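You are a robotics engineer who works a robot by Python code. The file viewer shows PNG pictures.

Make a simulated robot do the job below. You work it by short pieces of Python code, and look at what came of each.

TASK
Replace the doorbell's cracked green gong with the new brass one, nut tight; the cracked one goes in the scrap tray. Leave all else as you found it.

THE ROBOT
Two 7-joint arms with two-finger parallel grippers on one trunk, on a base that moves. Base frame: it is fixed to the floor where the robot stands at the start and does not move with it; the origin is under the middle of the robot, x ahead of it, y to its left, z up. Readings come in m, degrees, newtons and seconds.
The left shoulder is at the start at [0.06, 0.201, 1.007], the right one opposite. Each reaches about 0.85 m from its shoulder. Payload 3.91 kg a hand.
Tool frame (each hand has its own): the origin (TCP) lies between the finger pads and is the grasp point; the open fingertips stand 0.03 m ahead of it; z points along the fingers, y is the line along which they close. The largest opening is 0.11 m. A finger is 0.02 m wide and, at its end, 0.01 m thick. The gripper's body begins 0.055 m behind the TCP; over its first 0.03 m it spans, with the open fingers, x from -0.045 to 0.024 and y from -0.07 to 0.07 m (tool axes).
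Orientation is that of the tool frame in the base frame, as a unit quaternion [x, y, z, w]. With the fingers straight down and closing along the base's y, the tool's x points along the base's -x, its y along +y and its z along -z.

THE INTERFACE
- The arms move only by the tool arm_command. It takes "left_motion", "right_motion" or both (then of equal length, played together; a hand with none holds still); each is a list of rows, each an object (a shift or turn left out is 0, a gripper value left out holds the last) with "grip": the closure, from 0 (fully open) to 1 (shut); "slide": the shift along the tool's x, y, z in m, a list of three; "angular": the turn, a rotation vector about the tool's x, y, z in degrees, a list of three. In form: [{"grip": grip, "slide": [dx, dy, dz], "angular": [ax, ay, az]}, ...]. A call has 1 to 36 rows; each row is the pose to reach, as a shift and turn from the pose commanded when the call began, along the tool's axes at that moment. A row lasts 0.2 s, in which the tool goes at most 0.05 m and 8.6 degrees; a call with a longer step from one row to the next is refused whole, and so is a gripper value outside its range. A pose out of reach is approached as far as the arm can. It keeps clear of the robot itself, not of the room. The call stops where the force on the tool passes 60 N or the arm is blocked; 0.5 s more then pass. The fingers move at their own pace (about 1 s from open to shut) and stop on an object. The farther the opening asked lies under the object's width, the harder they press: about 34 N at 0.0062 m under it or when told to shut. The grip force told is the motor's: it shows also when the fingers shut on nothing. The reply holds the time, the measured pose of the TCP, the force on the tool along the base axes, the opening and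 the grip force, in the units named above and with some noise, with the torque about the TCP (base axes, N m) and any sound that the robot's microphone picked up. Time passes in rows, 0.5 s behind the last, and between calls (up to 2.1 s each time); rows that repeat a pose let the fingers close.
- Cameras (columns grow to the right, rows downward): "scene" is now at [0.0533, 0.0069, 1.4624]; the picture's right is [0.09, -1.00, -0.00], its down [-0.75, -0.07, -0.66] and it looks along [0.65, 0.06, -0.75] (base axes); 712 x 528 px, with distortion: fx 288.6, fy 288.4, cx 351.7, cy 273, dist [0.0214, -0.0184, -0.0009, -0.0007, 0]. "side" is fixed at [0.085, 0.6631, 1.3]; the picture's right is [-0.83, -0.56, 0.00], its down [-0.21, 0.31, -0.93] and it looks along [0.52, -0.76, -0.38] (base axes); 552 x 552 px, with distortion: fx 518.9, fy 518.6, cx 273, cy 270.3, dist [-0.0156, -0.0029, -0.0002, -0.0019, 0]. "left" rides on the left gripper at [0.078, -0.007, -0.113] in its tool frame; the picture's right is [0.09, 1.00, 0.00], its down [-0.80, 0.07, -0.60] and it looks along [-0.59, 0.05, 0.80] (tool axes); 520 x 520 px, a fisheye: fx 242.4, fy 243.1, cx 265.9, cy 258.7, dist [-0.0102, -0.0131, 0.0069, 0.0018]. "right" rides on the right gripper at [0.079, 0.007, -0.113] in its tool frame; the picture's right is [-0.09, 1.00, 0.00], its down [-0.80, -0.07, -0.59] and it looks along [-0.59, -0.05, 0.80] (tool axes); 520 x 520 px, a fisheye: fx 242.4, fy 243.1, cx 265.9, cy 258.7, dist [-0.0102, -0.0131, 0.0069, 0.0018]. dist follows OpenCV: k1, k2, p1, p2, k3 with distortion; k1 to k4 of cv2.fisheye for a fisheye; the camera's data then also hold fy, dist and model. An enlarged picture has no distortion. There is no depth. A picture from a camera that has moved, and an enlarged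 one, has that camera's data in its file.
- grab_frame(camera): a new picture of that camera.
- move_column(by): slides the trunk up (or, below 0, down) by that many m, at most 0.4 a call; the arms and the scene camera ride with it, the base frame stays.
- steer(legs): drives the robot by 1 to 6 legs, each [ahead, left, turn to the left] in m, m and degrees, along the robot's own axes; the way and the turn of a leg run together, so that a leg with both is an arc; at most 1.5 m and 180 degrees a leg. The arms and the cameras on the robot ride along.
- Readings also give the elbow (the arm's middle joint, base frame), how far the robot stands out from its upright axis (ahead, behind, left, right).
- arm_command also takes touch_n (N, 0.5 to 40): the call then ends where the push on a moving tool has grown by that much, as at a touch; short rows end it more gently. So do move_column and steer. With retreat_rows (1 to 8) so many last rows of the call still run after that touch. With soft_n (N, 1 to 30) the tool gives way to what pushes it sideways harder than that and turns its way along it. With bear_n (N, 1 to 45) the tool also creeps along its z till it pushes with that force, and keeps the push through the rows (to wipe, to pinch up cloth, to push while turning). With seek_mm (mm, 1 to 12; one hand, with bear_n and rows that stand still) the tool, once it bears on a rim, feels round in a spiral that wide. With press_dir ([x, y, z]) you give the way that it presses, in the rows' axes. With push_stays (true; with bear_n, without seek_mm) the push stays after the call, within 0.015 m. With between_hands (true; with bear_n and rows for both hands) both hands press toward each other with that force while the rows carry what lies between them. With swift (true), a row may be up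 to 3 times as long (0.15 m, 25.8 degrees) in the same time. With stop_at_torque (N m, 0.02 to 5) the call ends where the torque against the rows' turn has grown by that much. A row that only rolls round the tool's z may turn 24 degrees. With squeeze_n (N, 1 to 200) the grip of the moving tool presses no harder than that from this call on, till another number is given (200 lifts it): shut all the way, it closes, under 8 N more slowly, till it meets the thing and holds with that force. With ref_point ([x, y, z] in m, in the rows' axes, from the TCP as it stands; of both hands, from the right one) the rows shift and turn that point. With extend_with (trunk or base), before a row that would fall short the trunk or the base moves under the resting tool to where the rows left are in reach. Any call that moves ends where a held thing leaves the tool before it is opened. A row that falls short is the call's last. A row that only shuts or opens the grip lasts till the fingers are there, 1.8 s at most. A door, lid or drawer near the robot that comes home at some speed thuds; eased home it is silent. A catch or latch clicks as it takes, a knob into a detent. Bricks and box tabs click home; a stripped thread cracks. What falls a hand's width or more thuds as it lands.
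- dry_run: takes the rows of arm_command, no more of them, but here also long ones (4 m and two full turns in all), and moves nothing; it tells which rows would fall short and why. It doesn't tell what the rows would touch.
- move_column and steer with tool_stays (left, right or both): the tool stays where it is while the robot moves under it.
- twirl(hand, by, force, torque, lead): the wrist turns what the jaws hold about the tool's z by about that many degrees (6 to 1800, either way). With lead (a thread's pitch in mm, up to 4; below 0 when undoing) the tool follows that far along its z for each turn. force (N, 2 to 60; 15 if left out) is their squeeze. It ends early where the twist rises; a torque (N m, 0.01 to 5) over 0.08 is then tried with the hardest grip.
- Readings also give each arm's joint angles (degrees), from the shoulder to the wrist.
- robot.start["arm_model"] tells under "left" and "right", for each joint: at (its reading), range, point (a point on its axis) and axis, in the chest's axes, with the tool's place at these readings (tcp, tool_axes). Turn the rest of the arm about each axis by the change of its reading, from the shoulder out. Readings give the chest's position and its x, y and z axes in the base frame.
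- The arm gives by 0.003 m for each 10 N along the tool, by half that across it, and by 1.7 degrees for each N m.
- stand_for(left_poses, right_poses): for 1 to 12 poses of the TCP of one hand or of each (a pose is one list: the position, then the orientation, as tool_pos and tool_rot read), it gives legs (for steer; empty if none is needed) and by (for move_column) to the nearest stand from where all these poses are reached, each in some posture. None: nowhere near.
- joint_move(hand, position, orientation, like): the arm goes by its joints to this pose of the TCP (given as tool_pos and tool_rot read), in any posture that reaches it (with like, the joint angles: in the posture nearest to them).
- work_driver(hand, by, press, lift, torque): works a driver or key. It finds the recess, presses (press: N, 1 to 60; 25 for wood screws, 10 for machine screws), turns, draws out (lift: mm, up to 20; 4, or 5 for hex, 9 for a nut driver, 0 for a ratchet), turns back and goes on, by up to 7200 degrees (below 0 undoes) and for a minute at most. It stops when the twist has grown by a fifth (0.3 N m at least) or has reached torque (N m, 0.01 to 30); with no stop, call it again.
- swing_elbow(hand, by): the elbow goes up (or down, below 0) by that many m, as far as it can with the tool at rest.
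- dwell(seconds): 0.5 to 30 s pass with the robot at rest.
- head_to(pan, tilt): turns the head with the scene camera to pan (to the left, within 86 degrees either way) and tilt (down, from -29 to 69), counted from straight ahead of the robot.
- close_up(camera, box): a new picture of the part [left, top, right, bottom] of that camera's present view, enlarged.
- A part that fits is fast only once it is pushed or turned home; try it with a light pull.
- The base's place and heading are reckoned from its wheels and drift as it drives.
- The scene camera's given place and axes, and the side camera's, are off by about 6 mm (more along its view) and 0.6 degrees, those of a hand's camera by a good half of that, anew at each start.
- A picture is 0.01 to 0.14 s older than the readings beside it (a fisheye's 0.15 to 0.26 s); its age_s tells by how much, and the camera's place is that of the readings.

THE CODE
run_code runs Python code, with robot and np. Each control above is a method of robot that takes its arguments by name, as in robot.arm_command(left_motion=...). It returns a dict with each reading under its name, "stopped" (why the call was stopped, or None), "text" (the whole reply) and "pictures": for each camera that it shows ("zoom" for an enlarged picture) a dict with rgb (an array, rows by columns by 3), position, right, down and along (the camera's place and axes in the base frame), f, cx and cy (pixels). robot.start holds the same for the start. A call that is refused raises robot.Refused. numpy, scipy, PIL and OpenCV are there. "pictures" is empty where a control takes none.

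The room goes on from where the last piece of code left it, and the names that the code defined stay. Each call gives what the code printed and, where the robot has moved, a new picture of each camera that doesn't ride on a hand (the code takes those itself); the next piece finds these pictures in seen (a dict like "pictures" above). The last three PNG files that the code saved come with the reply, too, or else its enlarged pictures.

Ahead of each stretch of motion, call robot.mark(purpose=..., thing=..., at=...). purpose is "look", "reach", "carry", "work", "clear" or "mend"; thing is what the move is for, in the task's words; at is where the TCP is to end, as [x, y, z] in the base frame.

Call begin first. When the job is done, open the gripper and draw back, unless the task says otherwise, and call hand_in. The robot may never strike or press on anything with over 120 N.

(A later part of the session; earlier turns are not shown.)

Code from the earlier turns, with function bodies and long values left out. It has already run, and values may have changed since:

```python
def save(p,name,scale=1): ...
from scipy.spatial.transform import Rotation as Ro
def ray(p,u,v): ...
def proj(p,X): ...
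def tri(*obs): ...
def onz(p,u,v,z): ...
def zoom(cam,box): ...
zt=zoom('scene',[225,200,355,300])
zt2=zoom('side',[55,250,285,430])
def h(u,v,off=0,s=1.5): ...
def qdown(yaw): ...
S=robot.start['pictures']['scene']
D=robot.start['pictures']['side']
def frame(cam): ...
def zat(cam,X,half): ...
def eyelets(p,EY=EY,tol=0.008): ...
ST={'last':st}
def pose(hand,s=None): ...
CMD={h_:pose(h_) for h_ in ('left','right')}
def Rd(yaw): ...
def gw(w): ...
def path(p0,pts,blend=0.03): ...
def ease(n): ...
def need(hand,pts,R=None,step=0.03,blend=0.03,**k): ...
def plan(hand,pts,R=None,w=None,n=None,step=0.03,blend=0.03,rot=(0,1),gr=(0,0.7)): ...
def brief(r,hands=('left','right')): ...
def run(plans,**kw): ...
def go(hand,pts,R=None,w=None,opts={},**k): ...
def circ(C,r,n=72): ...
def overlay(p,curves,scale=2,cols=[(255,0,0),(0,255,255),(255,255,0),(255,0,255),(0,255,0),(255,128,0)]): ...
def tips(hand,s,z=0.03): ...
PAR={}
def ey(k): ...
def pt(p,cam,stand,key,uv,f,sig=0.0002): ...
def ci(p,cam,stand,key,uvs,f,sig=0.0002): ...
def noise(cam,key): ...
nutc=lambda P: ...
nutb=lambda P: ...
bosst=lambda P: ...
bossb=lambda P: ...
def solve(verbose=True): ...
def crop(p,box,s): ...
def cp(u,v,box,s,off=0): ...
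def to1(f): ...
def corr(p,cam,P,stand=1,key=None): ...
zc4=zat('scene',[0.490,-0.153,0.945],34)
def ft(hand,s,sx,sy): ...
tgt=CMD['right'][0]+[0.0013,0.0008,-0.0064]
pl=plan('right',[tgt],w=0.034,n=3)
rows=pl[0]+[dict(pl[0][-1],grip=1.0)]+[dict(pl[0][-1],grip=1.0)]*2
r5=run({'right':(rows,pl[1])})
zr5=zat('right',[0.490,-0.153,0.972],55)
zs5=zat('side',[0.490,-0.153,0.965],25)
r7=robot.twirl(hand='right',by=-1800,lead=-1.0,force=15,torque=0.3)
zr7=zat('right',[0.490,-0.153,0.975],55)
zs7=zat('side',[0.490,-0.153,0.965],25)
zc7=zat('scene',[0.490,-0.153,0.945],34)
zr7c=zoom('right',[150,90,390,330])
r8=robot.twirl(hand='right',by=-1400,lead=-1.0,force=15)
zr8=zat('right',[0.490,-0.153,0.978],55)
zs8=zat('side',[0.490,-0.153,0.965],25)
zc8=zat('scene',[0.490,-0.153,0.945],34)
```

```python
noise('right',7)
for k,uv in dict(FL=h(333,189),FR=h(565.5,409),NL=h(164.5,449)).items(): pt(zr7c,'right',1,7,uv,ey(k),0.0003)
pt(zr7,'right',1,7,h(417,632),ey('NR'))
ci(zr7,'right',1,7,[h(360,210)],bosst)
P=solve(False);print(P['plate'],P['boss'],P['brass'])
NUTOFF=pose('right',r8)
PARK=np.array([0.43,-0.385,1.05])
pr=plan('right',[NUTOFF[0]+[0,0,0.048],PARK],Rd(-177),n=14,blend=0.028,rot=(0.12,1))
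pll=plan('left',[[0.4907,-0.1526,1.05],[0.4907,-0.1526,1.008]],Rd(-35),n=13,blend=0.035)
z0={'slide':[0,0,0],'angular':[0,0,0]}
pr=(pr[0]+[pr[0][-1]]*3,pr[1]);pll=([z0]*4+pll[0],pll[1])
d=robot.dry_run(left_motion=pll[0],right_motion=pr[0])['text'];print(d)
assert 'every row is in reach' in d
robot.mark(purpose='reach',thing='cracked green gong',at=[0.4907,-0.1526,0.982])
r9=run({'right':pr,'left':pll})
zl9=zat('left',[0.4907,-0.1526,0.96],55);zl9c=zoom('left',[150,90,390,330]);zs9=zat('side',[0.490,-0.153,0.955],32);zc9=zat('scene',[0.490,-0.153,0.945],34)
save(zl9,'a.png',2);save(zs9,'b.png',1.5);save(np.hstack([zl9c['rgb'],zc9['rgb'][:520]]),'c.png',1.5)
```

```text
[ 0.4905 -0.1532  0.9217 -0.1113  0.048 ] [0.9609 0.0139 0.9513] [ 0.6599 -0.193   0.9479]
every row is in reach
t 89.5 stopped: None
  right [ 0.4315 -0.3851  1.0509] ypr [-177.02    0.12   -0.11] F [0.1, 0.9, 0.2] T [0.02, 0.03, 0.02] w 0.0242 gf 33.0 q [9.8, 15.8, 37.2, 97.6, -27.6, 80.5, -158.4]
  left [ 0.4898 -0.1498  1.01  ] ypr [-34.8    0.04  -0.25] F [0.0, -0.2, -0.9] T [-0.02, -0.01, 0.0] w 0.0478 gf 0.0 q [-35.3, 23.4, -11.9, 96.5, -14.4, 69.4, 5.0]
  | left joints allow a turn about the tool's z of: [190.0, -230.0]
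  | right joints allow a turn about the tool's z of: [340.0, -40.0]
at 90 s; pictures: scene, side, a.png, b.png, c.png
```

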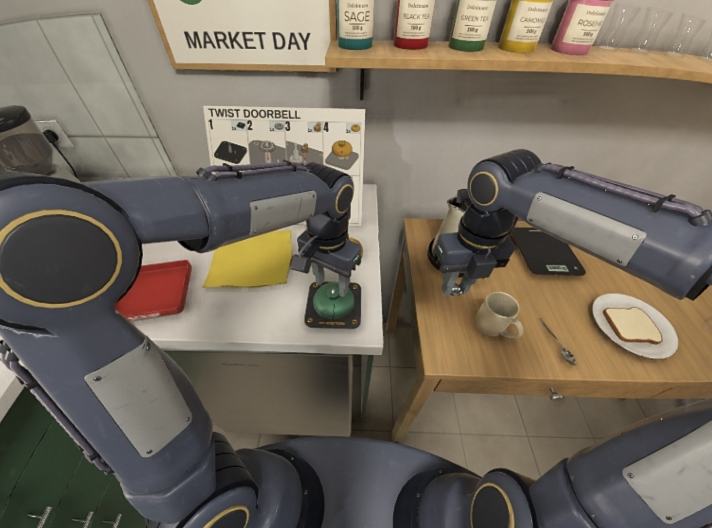

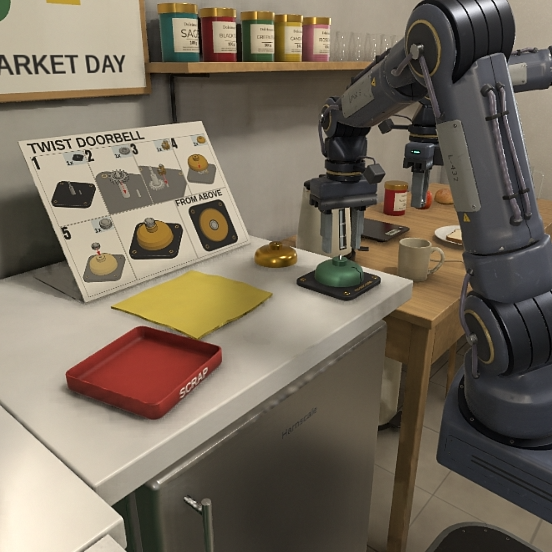

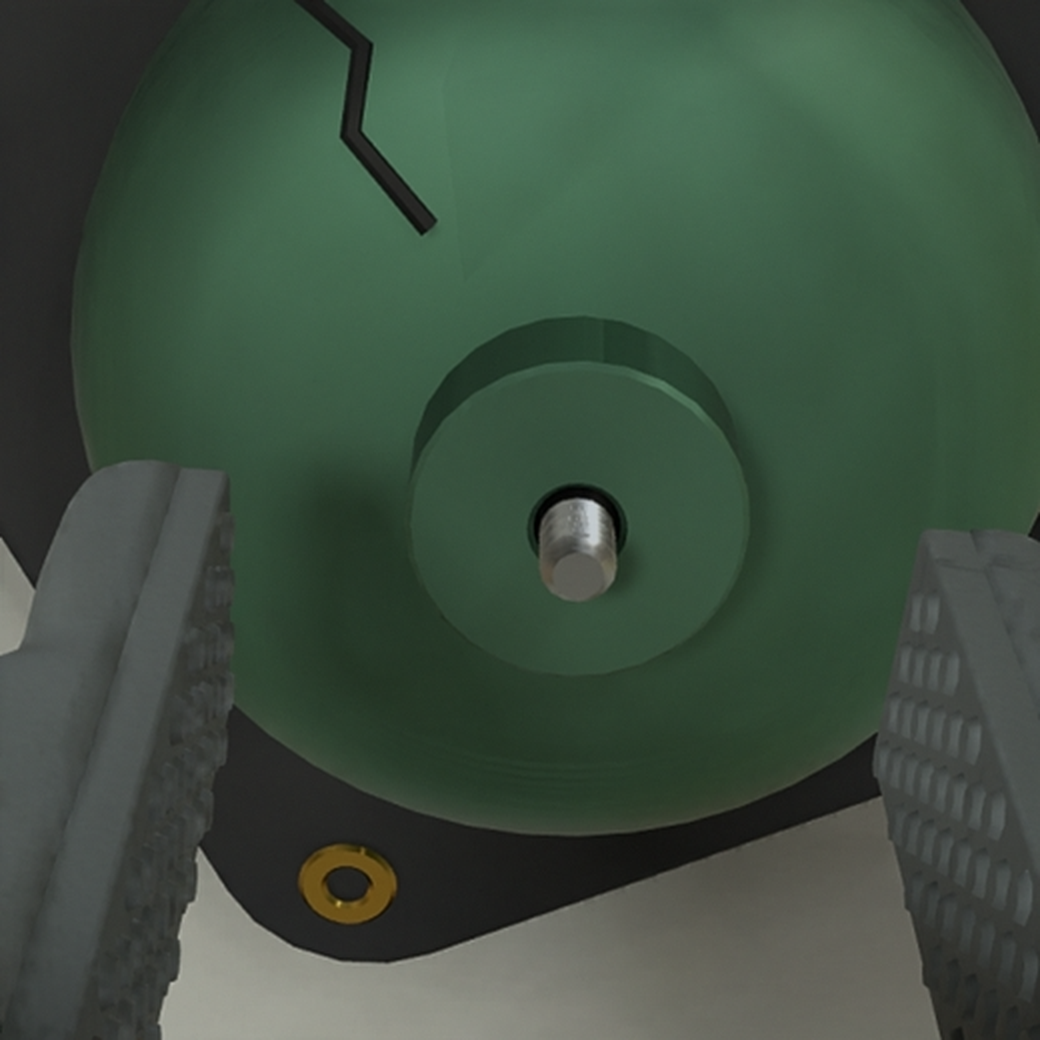

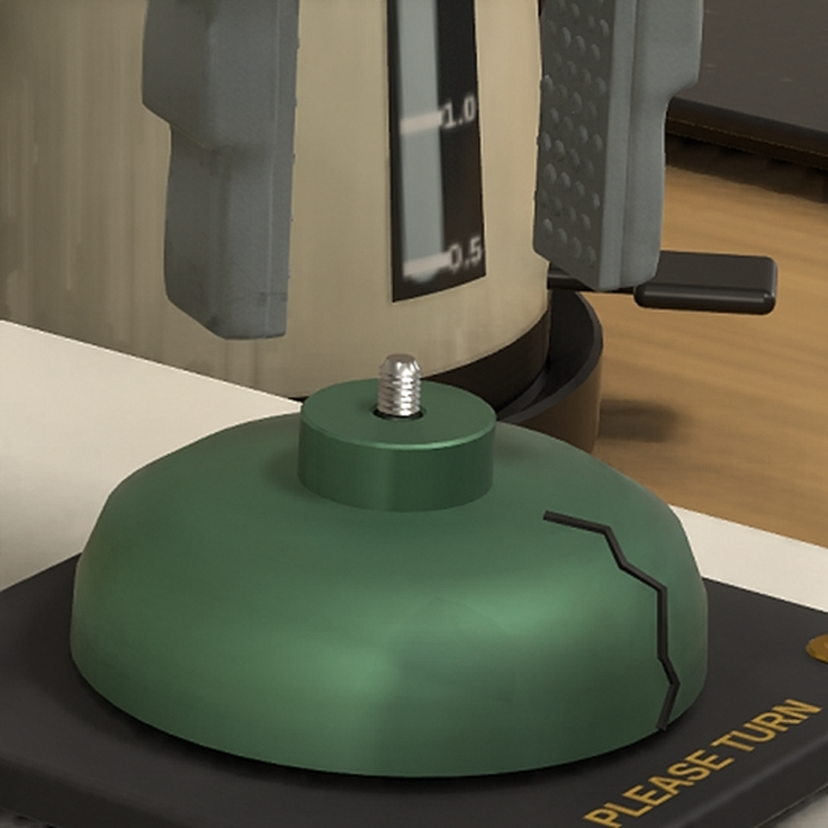

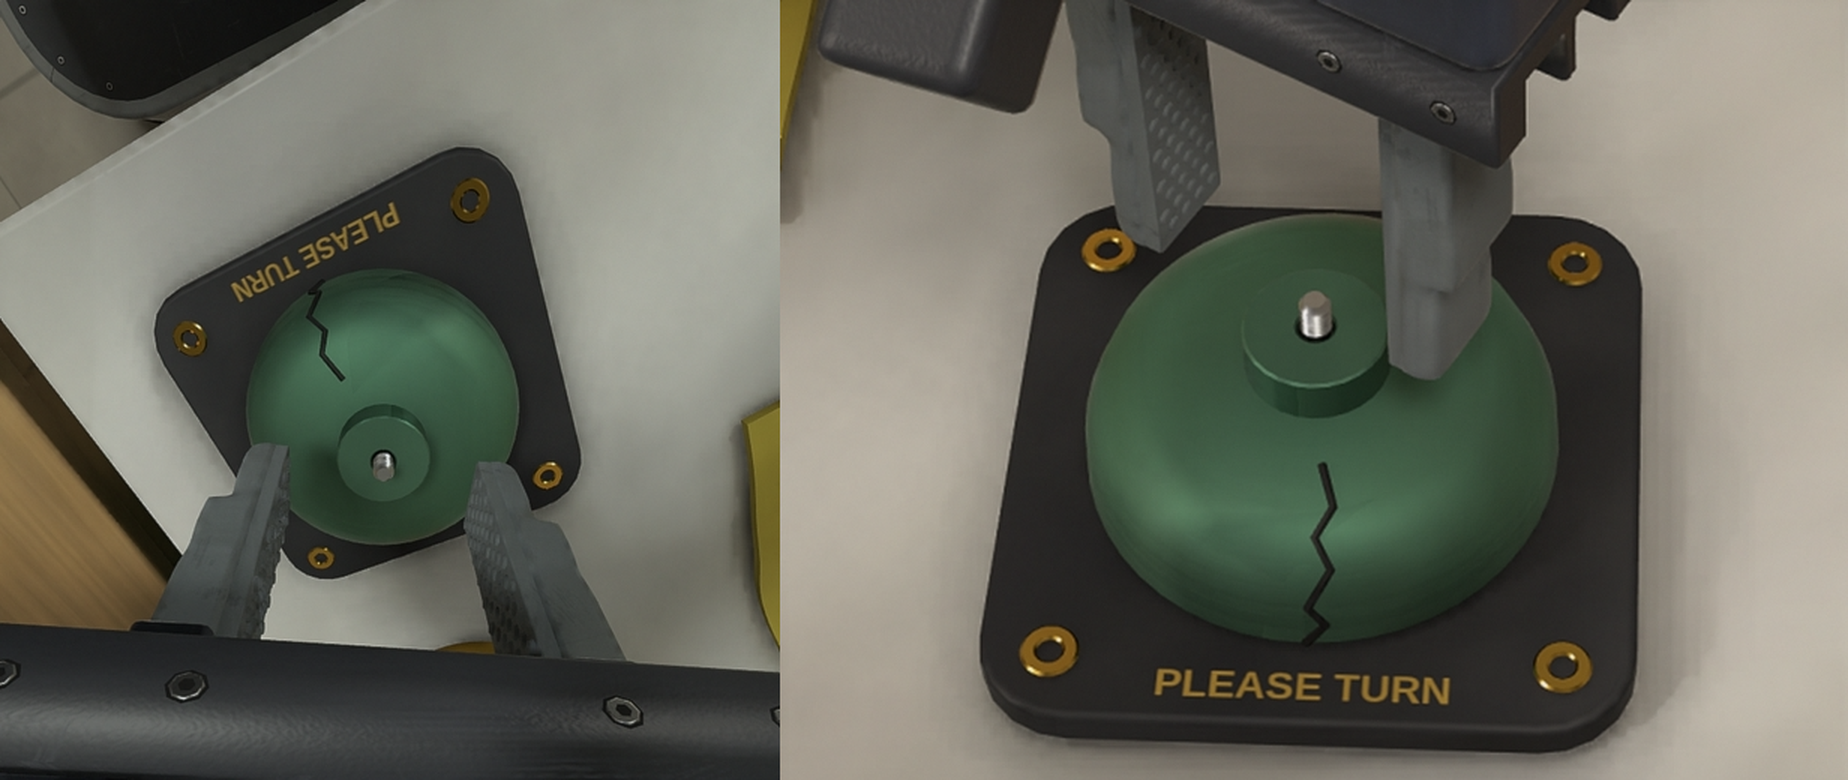

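```python
def noise(cam,key): PAR['n',cam,key]=(np.zeros(6),np.r_[[0.0006]*3,np.radians([0.1]*3)])
for k in list(PAR):
    if k[0]=='n' and k!='nut' and k[1] in ('left','right'): noise(k[1],k[2])
noise('left',9);PAR['n','scene',9]=PAR['n','scene',3]
for k,uv in dict(NL=h(470,200),NR=h(189.5,339),FL=h(548,475)).items(): pt(zl9c,'left',1,9,uv,ey(k),0.0003)
pt(zl9,'left',1,9,h(348,884,0,2),ey('FR'))
ci(zl9,'left',1,9,[h(*x,0,2) for x in [(409,520),(750,520),(580,361),(578,676)]],bosst)
PAR['post']=(np.array([0.969]),np.array([0.02]))
postf=lambda P:np.r_[P['plate'][:2],P['post']]
pt(zl9,'left',1,9,h(578,576,0,2),postf);pt(zs9,'side',0,None,h(400.5,358),postf);pt(zc9,'scene',1,9,h(1314.5,299,780),postf)
for k,v in eyelets(zc9).items(): pt(zc9,'scene',1,9,v[0],ey(k))
for uv,sx,sy in [((229,471),1,-1),((923,530),1,1),((874,757),-1,1)]: pt(zl9,'left',1,None,h(*uv,0,2),ft('left',r9,sx,sy))
def truepose(hand,s,p,key,P):
    pos,R=pose(hand,s);e=P['n',hand,key];Q=Ro.from_rotvec(e[3:]);return Q.apply(pos-p['position'])+p['position']+e[:3],Q*R
def ftn(hand,s,sx,sy,p,key):
    f=ft(hand,s,sx,sy)
    def g(P):
        e=P['n',hand,key];return Ro.from_rotvec(e[3:]).apply(f(P)-p['position'])+p['position']+e[:3]
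    return g
pt(zs9,'side',0,None,h(286,337),ftn('left',r9,1,1,zl9,9),0.0003);pt(zs9,'side',0,None,h(533,250),ftn('left',r9,-1,-1,zl9,9),0.0003);pt(zs9,'side',0,None,h(598,293),ftn('left',r9,1,-1,zl9,9),0.0003)
pt(zc9,'scene',1,9,h(1161,253,780),ftn('left',r9,1,1,zl9,9),0.0003);pt(zc9,'scene',1,9,h(1222,189,780),ftn('left',r9,-1,1,zl9,9),0.0003)
P=solve()
tp,tR=truepose('left',r9,zl9,9,P);print('true',tp,(tR*Rd(0).inv()).as_euler('ZYX',degrees=True),'tip',tp+tR.apply([0,0,0.026]),'cmd',CMD['left'][0])
zl4=None
S2=seen['scene']
print('tray',[tri((corr(zt,'scene',P,0,0),u,v),(corr(zt2,'side',P),u2,v2)) for (u,v),(u2,v2) in [((414,174),(207,243)),((400,380),(399,292)),((79,385),(234,432))]])
print('cloth',tri((corr(zt,'scene',P,0,0),478,311),(corr(zt2,'side',P),342,277)))
```

```text
left_t [-0.0017  0.0005  0.0053] +- [0.0004 0.0005 0.0008]
left_r [-0.0005 -0.0019  0.0016] +- [0.002  0.002  0.0012]
right_t [ 0.0032 -0.0019  0.0049] +- [0.0003 0.0005 0.0008]
right_r [-0.0032  0.003   0.0067] +- [0.0017 0.0018 0.0012]
scene_t [-0.0061  0.003  -0.002 ] +- [0.001  0.001  0.0017]
scene_r [ 0.0015  0.0064 -0.0015] +- [0.0016 0.0016 0.0012]
side_t [-0.0037 -0.0017  0.0056] +- [0.002  0.0019 0.0033]
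side_r [0.0057 0.005  0.0057] +- [0.0019 0.002  0.0022]
odo [-0.0014 -0.0014  0.0035] +- [0.0005 0.0008 0.0013]
plate [ 0.4909 -0.1524  0.922  -0.1112  0.0481] +- [0.0002 0.0002 0.0008 0.0013 0.0001]
fing [0.0097 0.0009 0.0296] +- [0.0001 0.0001 0.0007]
nut [0.9731 0.0133 0.9649] +- [0.0007 0.0001 0.0007]
boss [0.9611 0.0139 0.9515] +- [0.0007 0.0001 0.0008]
brass [ 0.6607 -0.1922  0.9482] +- [0.0007 0.0004 0.0009]
left_f [-0.0002] +- [0.0027]
right_f [0.0017] +- [0.0025]
scene_f [0.0013] +- [0.0026]
side_f [-0.0004] +- [0.0028]
post [0.9696] +- [0.0007]
cost 103.58680605023967 186
8 p ('right', 1, None, array([235.1667,  88.5   ])) [ 2.2 -0.6]
9 p ('right', 1, None, array([219.8333, 207.8333])) [2.5 0.5]
12 p ('right', 1, None, array([390.25, 198.75])) [-3.3  1.9]
59 p ('right', 1, None, array([183.8, 248. ])) [ 2.8 -1.9]
61 p ('right', 1, None, array([344.2, 235.3])) [-0.4 -2.3]
89 c ('left', 1, 9, array([204.25, 259.75])) [-2.8]
106 p ('scene', 1, 9, array([253.8333, 168.5   ])) [3.6 1.1]
107 p ('scene', 1, 9, array([294.5   , 125.8333])) [ 2.4 -2.7]
true [ 0.4892 -0.1519  1.0097] [-34.8315  -0.0188  -0.4085] tip [ 0.4891 -0.1521  0.9837] cmd [ 0.4907 -0.1526  1.008 ]
tray [(array([0.6364, 0.2037, 0.9355]), [0.0008, 0.0008]), (array([0.4994, 0.1816, 0.933 ]), [0.0009, 0.0009]), (array([0.4814, 0.3278, 0.933 ]), [0.0007, 0.0007])]
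cloth (array([0.5656, 0.1592, 0.912 ]), [0.0002, 0.0002])
at 90 s; pictures: none, as the robot has not moved
```

```python
G=CMD['left'][0]+[0.0016,-0.0003,-0.027]
robot.mark(purpose='reach',thing='cracked green gong',at=[0.4909,-0.1524,0.983])
pl=plan('left',[G],w=0.036,n=4,gr=(0.2,1))
rows=pl[0]+[dict(pl[0][-1],grip=1.0)]*3
r10=run({'left':(rows,pl[1])})
zl10=zat('left',[0.4907,-0.1526,0.96],55);zl10c=zoom('left',[150,90,390,330]);zs10=zat('side',[0.490,-0.153,0.955],32)
save(np.hstack([zl10['rgb'],zs10['rgb'][:520]]),'a.png',1.5)
if np.linalg.norm(r10['left_contact_force'][:2])<5 and 0.023<r10['left_width']<0.029:
    robot.mark(purpose='carry',thing='cracked green gong',at=[0.559,0.266,0.972])
    r11=go('left',[G+[0,0,0.05]],n=7)
    zs11=zat('side',[0.490,-0.153,0.965],45);zl11c=zoom('left',[150,90,390,330])
    save(np.hstack([zl11c['rgb'],zs11['rgb'][:520]]),'b.png',1.5)
```

```text
t 91.5 stopped: None
  left [ 0.4919 -0.1513  0.9831] ypr [-34.8    0.18  -0.18] F [-0.8, 0.1, -0.6] T [0.02, -0.01, 0.0] w 0.0273 gf 34.1 q [-34.2, 25.6, -12.0, 98.7, -14.5, 65.1, 5.0]
  | left joints allow a turn about the tool's z of: [190.0, -230.0]
t 93.3 stopped: None
  left [ 0.491  -0.1517  1.0334] ypr [-34.8    0.18  -0.18] F [-0.4, 0.6, -1.5] T [-0.03, 0.0, -0.01] w 0.0273 gf 34.1 q [-35.7, 22.7, -11.2, 93.1, -14.2, 74.0, 4.9]
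  | left joints allow a turn about the tool's z of: [190.0, -230.0]
at 93 s; pictures: scene, side, a.png, b.png
```

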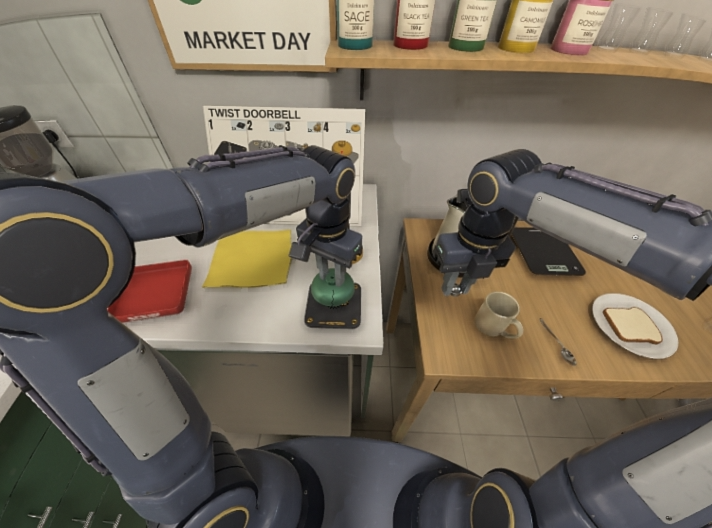

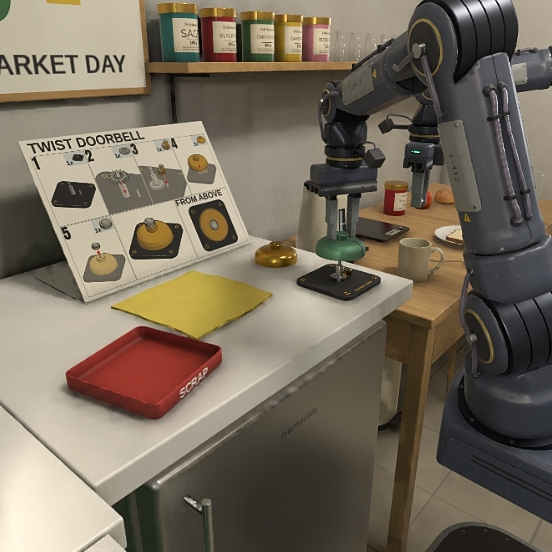

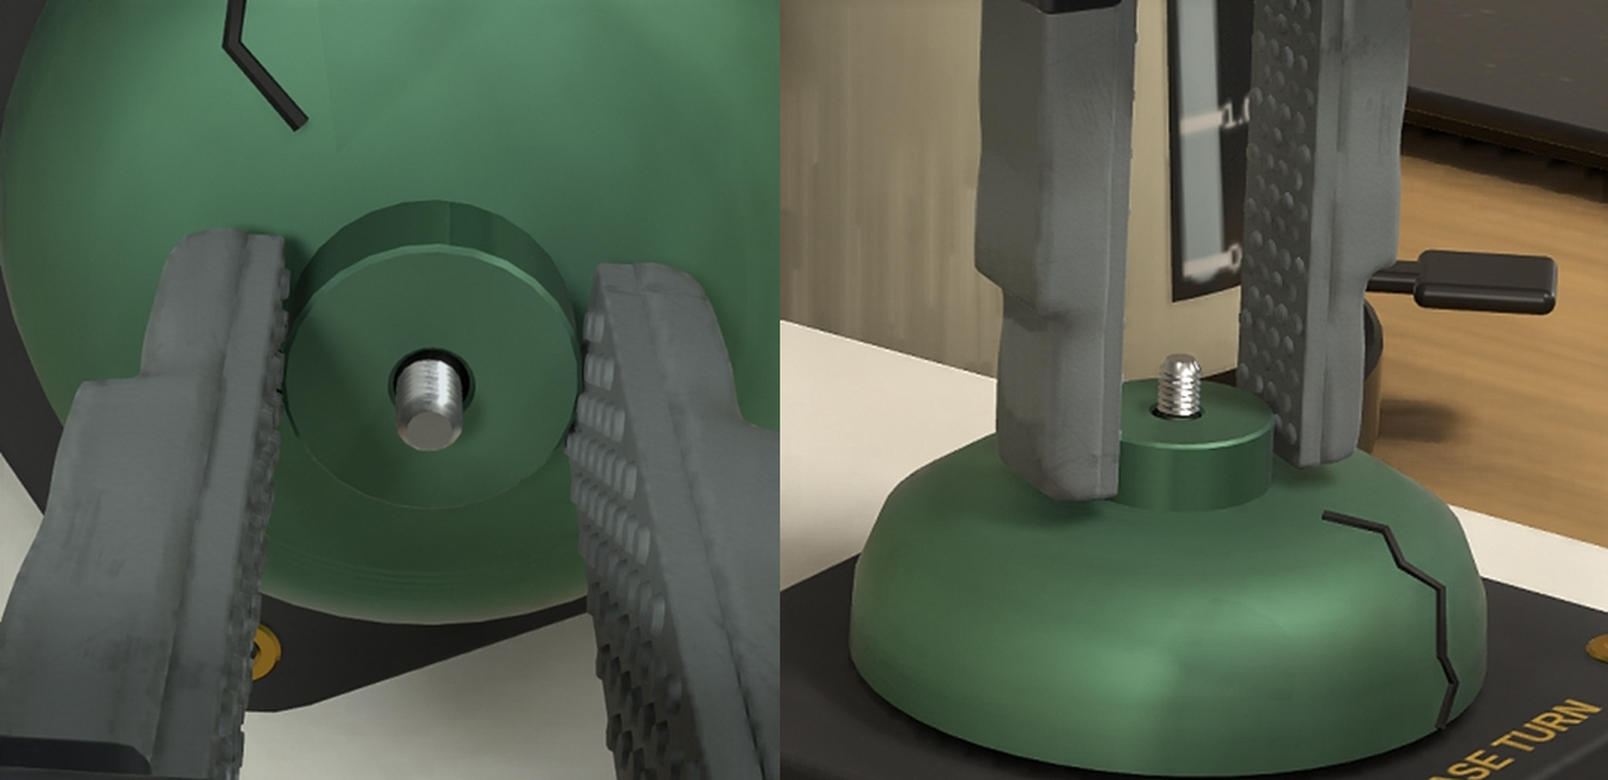

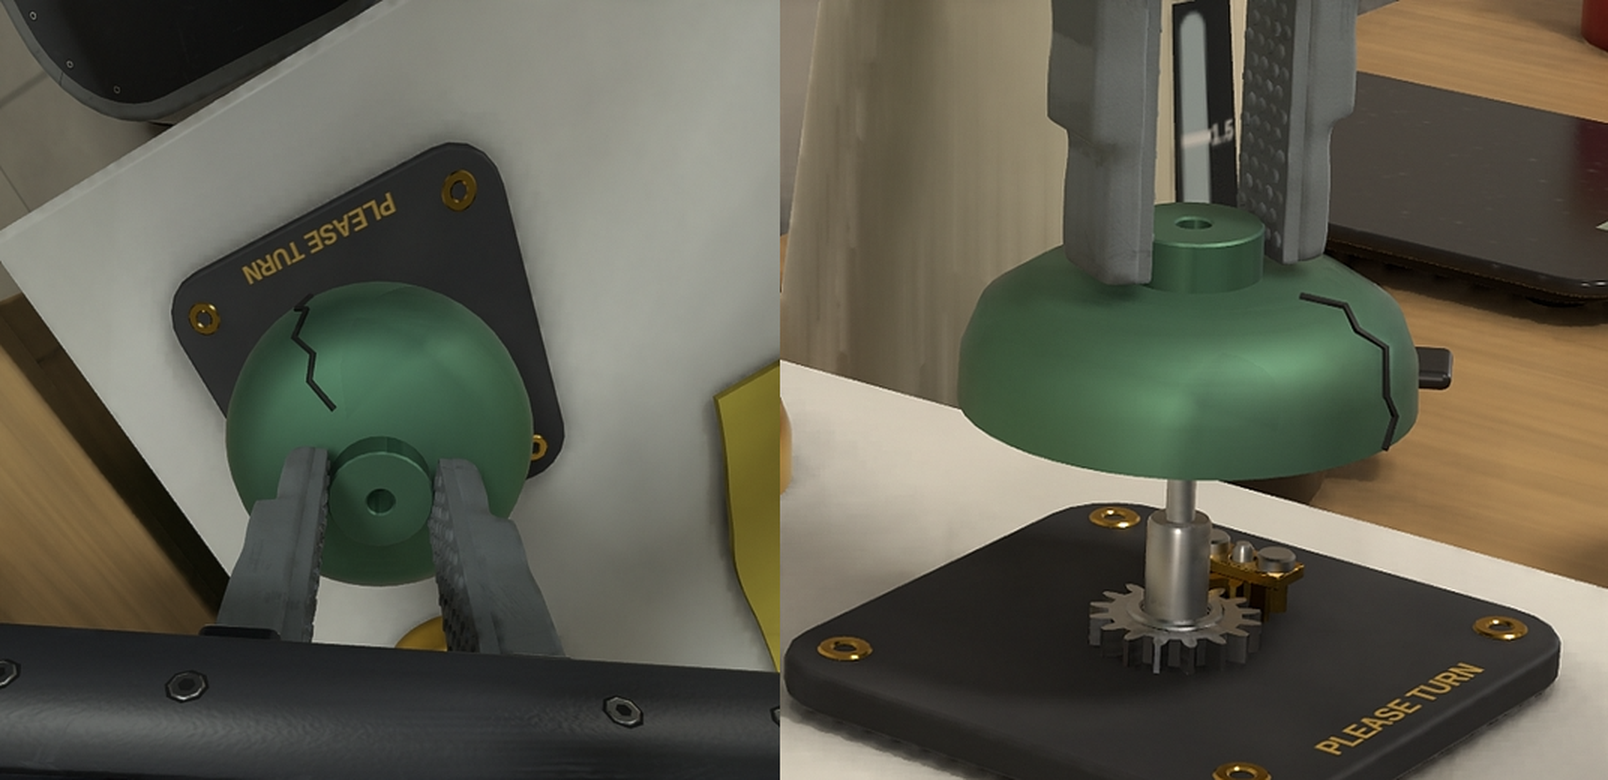

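```python
zl11=zoom('left',[205,185,325,305])
robot.mark(purpose='carry',thing='cracked green gong',at=[0.559,0.265,0.973])
pl=plan('left',[G+[0.002,0.012,0.068],[0.559,0.265,1.04],[0.559,0.265,0.984]],step=0.036,blend=0.04)
d=robot.dry_run(left_motion=pl[0])['text'];print(d);assert 'every row is in reach' in d
r12=run({'left':pl})
r13=go('left',[[0.559,0.265,0.966]],n=5,opts=dict(touch_n=2.5))
save(np.hstack([frame('left')['rgb'],zat('side',[0.559,0.265,0.93],95)['rgb'][:520]]),'a.png',1.5)
zs13=zat('side',[0.490,-0.153,0.955],32);zc13=zat('scene',[0.490,-0.153,0.945],34)
save(np.hstack([zs13['rgb'][:520],zc13['rgb'][:520]]),'b.png',1.5)
```

```text
every row is in reach
t 97.4 stopped: None
  left [0.5572 0.2671 0.9842] ypr [-34.8    0.15  -0.29] F [0.5, 0.6, -1.5] T [0.0, -0.01, -0.01] w 0.0273 gf 33.7 q [10.8, 22.0, -30.6, 77.4, -5.0, 71.1, -62.3]
  | left joints allow a turn about the tool's z of: [120.0, -270.0]
t 98.8 stopped: stopped in row 5 (left hand): the force on the tool changed by as much as was asked; the commanded pose now lies on the row's line, as far along as the tool got
  left [0.5556 0.2675 0.9738] ypr [-34.8    0.15  -0.29] F [-0.7, 1.4, -1.9] T [0.0, -0.01, 0.03] w 0.0273 gf 34.1 q [11.3, 22.4, -30.4, 78.8, -4.8, 69.2, -62.5]
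  | left joints allow a turn about the tool's z of: [120.0, -270.0]
  | stopped in row 5 (left hand): the force on the tool changed by as much as was asked; the commanded pose now lies on the row's line, as far along as the tool got
at 99 s; pictures: scene, side, a.png, b.png
```

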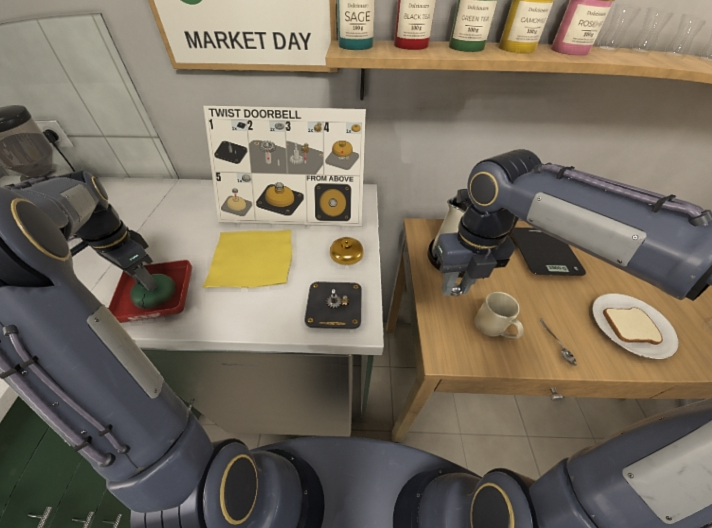

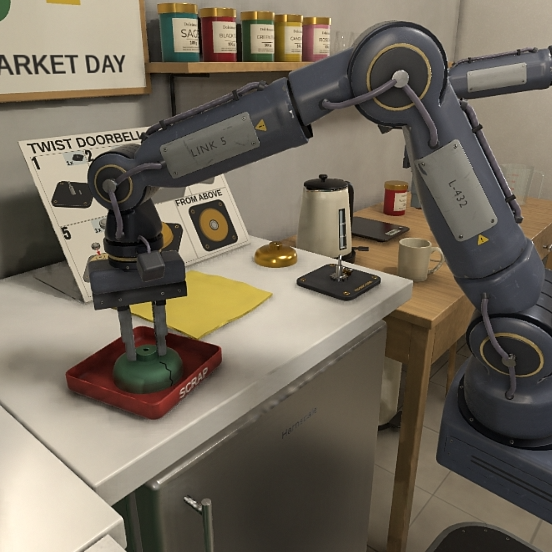

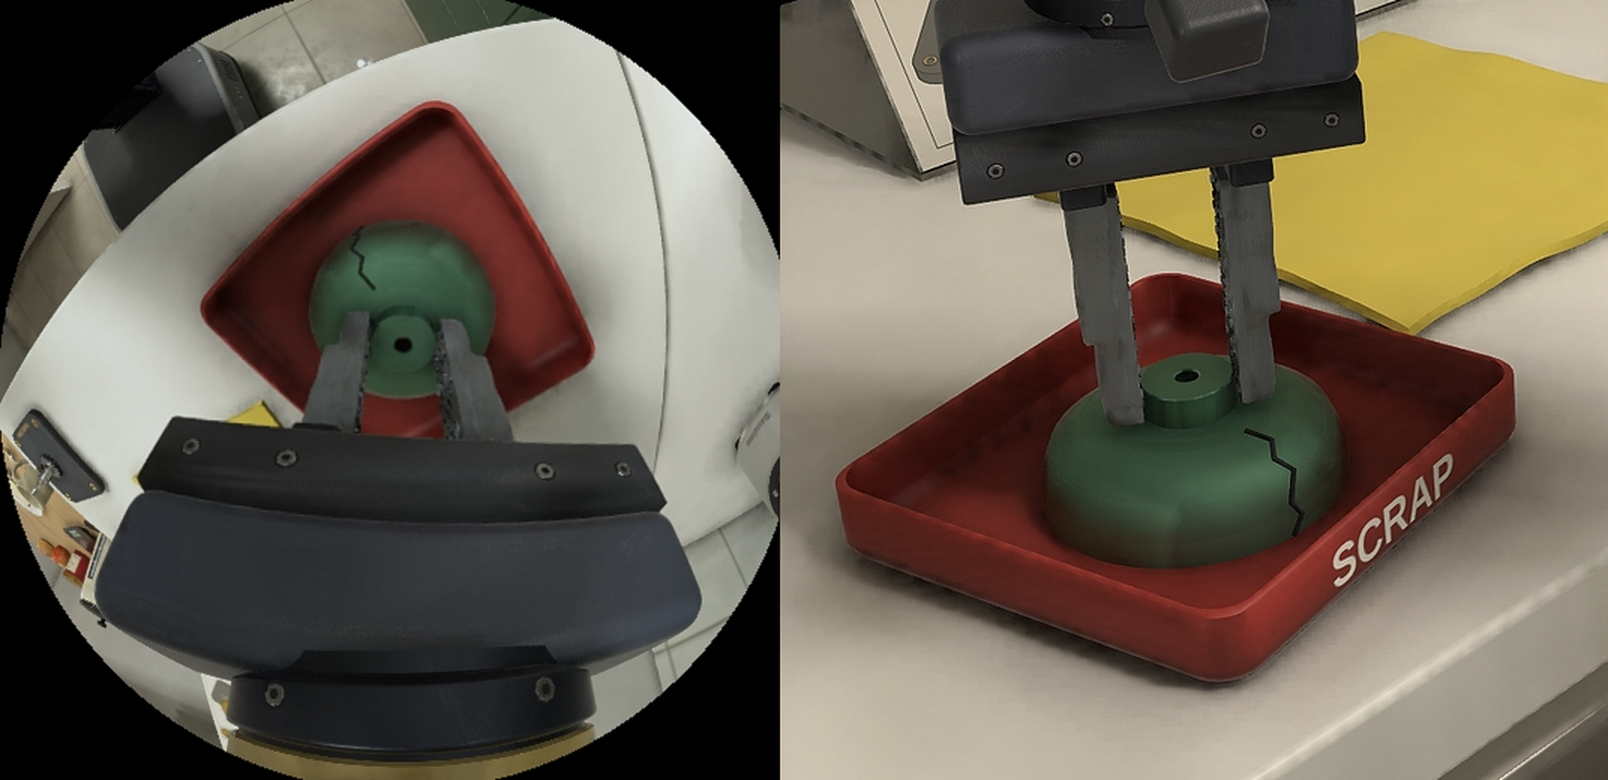

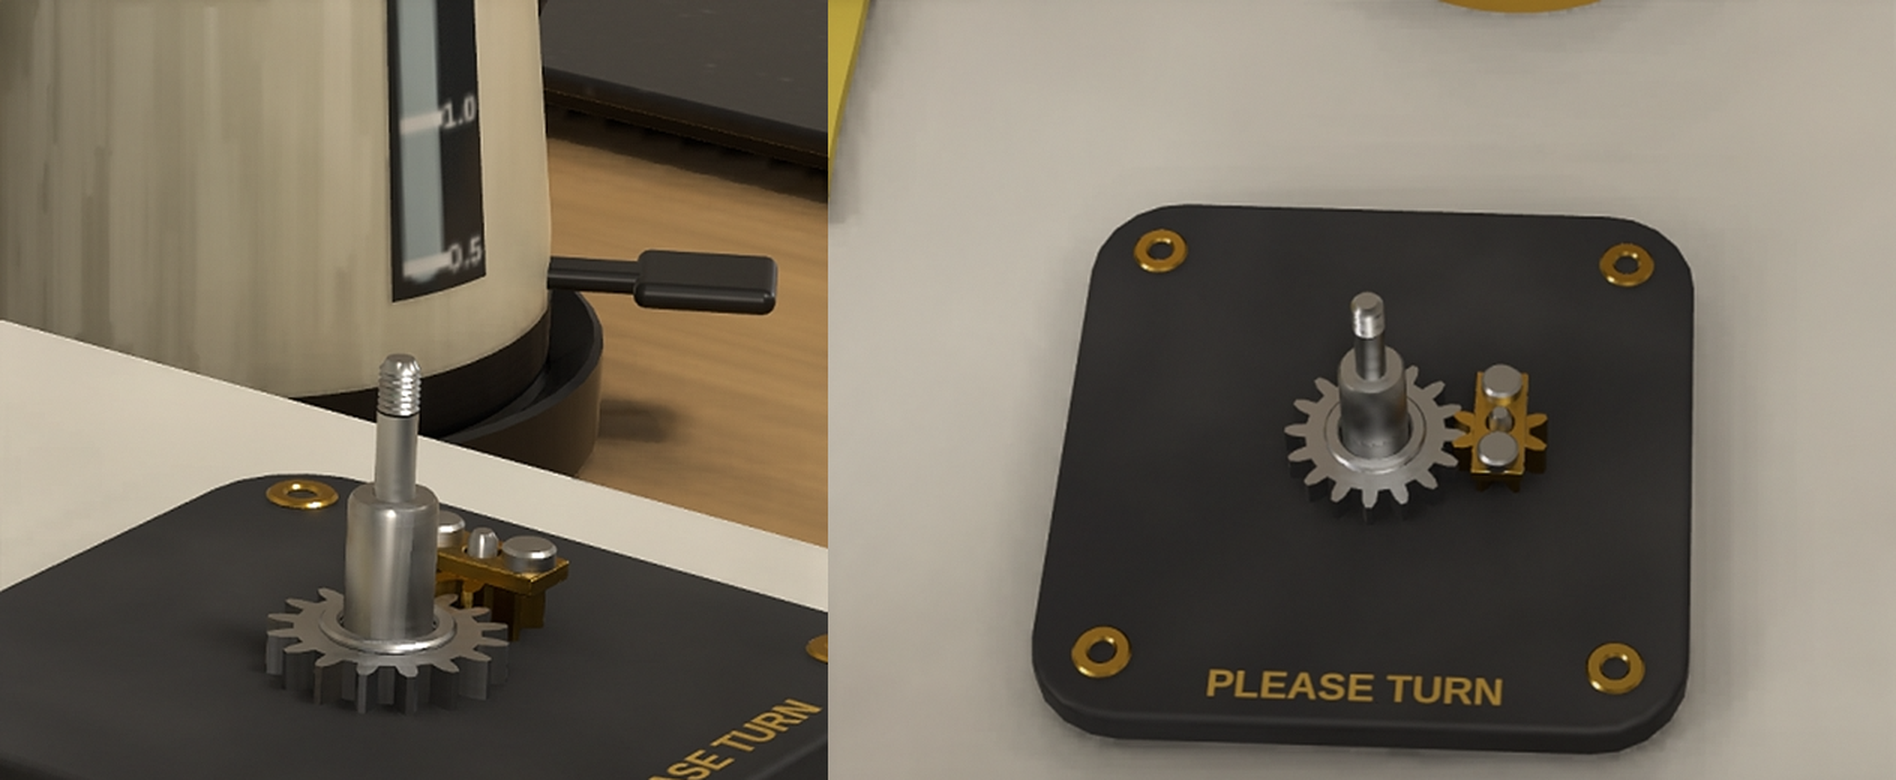

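```python
print('shelf corner',tri((S,462,60),(D,150,68)))
CMD['left']=(np.array([0.559,0.265,0.9728]),Rd(-35))
robot.mark(purpose='clear',thing='cracked green gong',at=[0.559,0.265,1.02])
o={'slide':[0,0,0],'angular':[0,0,0],'grip':gw(0.048)}
run({'left':([o],CMD['left'])})
BR=np.array([0.6622,-0.1928,0.968])
robot.mark(purpose='reach',thing='new brass gong',at=[0.661,-0.192,0.970])
pl=plan('left',[[0.559,0.265,1.04],[BR[0],BR[1],1.04],BR+[0,0,0.027]],step=0.038,blend=0.04)
d=robot.dry_run(left_motion=pl[0])['text'];print(d);assert 'every row is in reach' in d
r14=run({'left':pl})
zl14=zat('left',[0.6607,-0.1922,0.948],55);zs14=zat('side',[0.6607,-0.1922,0.945],32)
save(zl14,'a.png',2);save(zs14,'b.png',1.5)
```

```text
shelf corner (array([ 0.9849, -0.1875,  1.2702]), [0.0128, 0.0128])
t 99.8 stopped: None
  left [0.5556 0.2672 0.9737] ypr [-34.91  -0.14  -0.07] F [0.2, -0.9, -0.4] T [-0.01, 0.02, 0.03] w 0.0482 gf 0.0 q [11.4, 22.2, -30.3, 79.1, -4.6, 68.7, -62.5]
  | left joints allow a turn about the tool's z of: [120.0, -270.0]
every row is in reach
t 104.0 stopped: None
  left [ 0.661  -0.1912  0.9987] ypr [-34.8   -0.14  -0.08] F [-0.3, 0.3, 0.4] T [-0.01, 0.06, -0.02] w 0.0482 gf 0.0 q [-26.6, 52.2, -17.9, 51.5, -5.3, 82.7, -9.5]
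  | left joints allow a turn about the tool's z of: [180.0, -200.0]
at 104 s; pictures: scene, side, a.png, b.png
```

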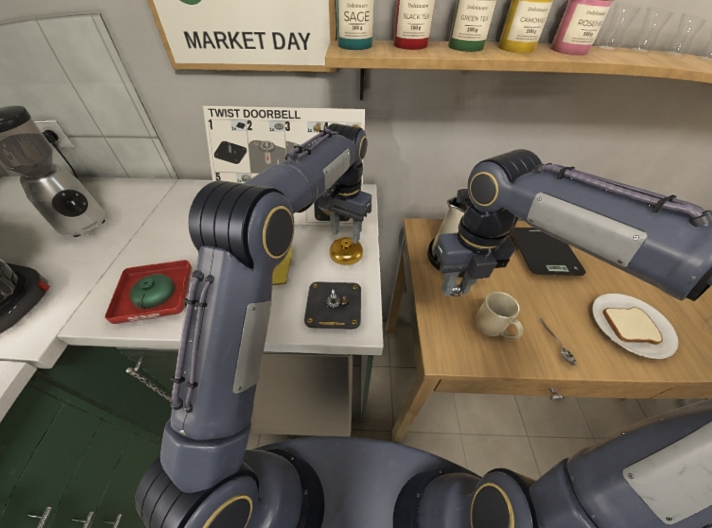

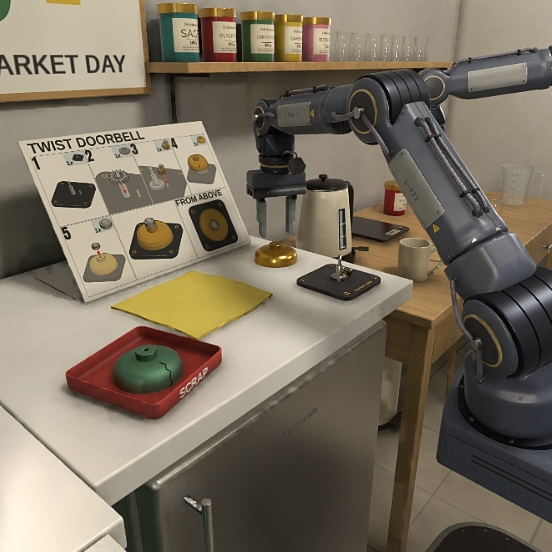

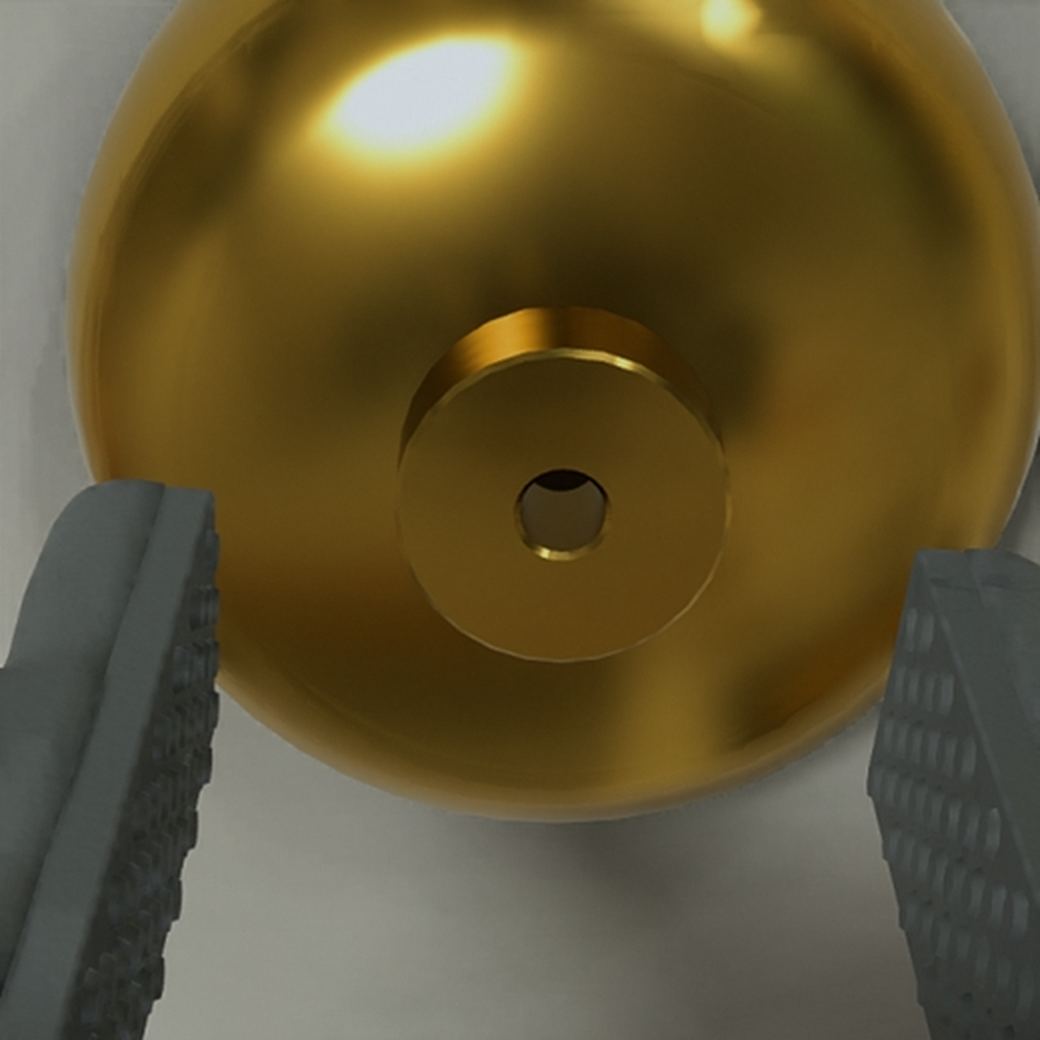

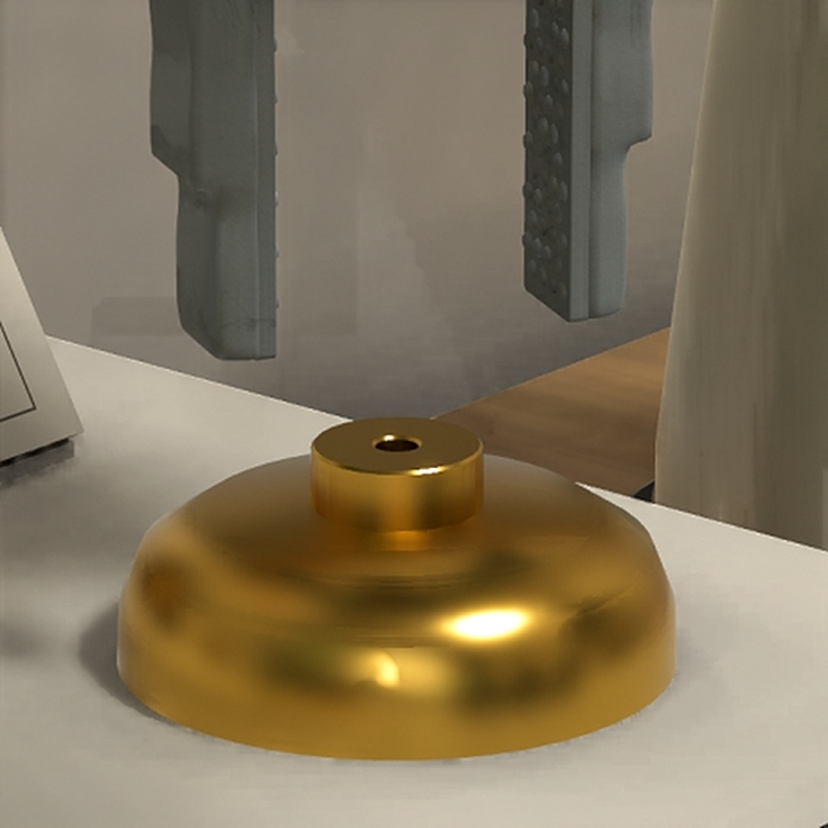

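```python
def intool(hand,s,p,uv,zt_):
    q=corr(p,hand,P);o,d=ray(q,*uv);pos,R=pose(hand,s);o=R.inv().apply(o-pos);d=R.inv().apply(d);return o+d*(zt_-o[2])/d[2]
gh=intool('left',r10,zl10,h(431.5,386),0.0217);print('green hole in tool',gh)
bh=intool('left',r14,zl14,h(563,514,0,2),0.051);print('brass hole in tool',bh)
dl=pose('left',r14)[1].apply(bh-gh);print(dl)
assert np.linalg.norm(dl[:2])<0.004
B=CMD['left'][0]+dl
robot.mark(purpose='reach',thing='new brass gong',at=[0.661,-0.192,0.970])
pl=plan('left',[B],w=0.036,n=4,gr=(0.2,1))
r15=run({'left':(pl[0]+[dict(pl[0][-1],grip=1.0)]*3,pl[1])})
zl15=zoom('left',[205,185,325,305]);zs15=zat('side',[0.6607,-0.1922,0.945],32)
save(zs15,'c.png')
assert 0.025<r15['left_width']<0.029
robot.mark(purpose='carry',thing='new brass gong',at=[0.4909,-0.1524,0.983])
pl=plan('left',[[B[0],B[1],1.05],[G[0],G[1],1.05],G+[0,0,0.032]],step=0.028,blend=0.03)
print(np.array([CMD['left'][0]+CMD['left'][1].apply(x['slide'])-G for x in pl[0]]))
save(np.hstack([zl11['rgb'],zl15['rgb']]),'a.png',1.5)
```

```text
green hole in tool [ 0.0015 -0.0002  0.0217]
brass hole in tool [0.0017 0.0003 0.051 ]
[ 0.0002  0.0005 -0.0293]
t 106.1 stopped: None
  left [ 0.6604 -0.19    0.9689] ypr [-34.91   0.25   0.04] F [0.4, -0.7, 0.2] T [-0.06, 0.05, 0.04] w 0.0273 gf 33.7 q [-25.9, 53.2, -17.8, 54.9, -5.4, 78.5, -9.4]
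  | left joints allow a turn about the tool's z of: [180.0, -200.0]
[[ 0.1701 -0.0394 -0.0116]
 [ 0.1701 -0.0394 -0.0004]
 [ 0.1701 -0.0394  0.0182]
 [ 0.1698 -0.0393  0.0443]
 [ 0.1571 -0.0364  0.0656]
 [ 0.1322 -0.0306  0.069 ]
 [ 0.1068 -0.0247  0.069 ]
 [ 0.0814 -0.0188  0.069 ]
 [ 0.056  -0.013   0.069 ]
 [ 0.0306 -0.0071  0.069 ]
 [ 0.0061 -0.0014  0.0635]
 [-0.      0.      0.0469]
 [-0.      0.      0.0357]
 [-0.      0.      0.032 ]]
at 106 s; pictures: scene, side, c.png, a.png
```

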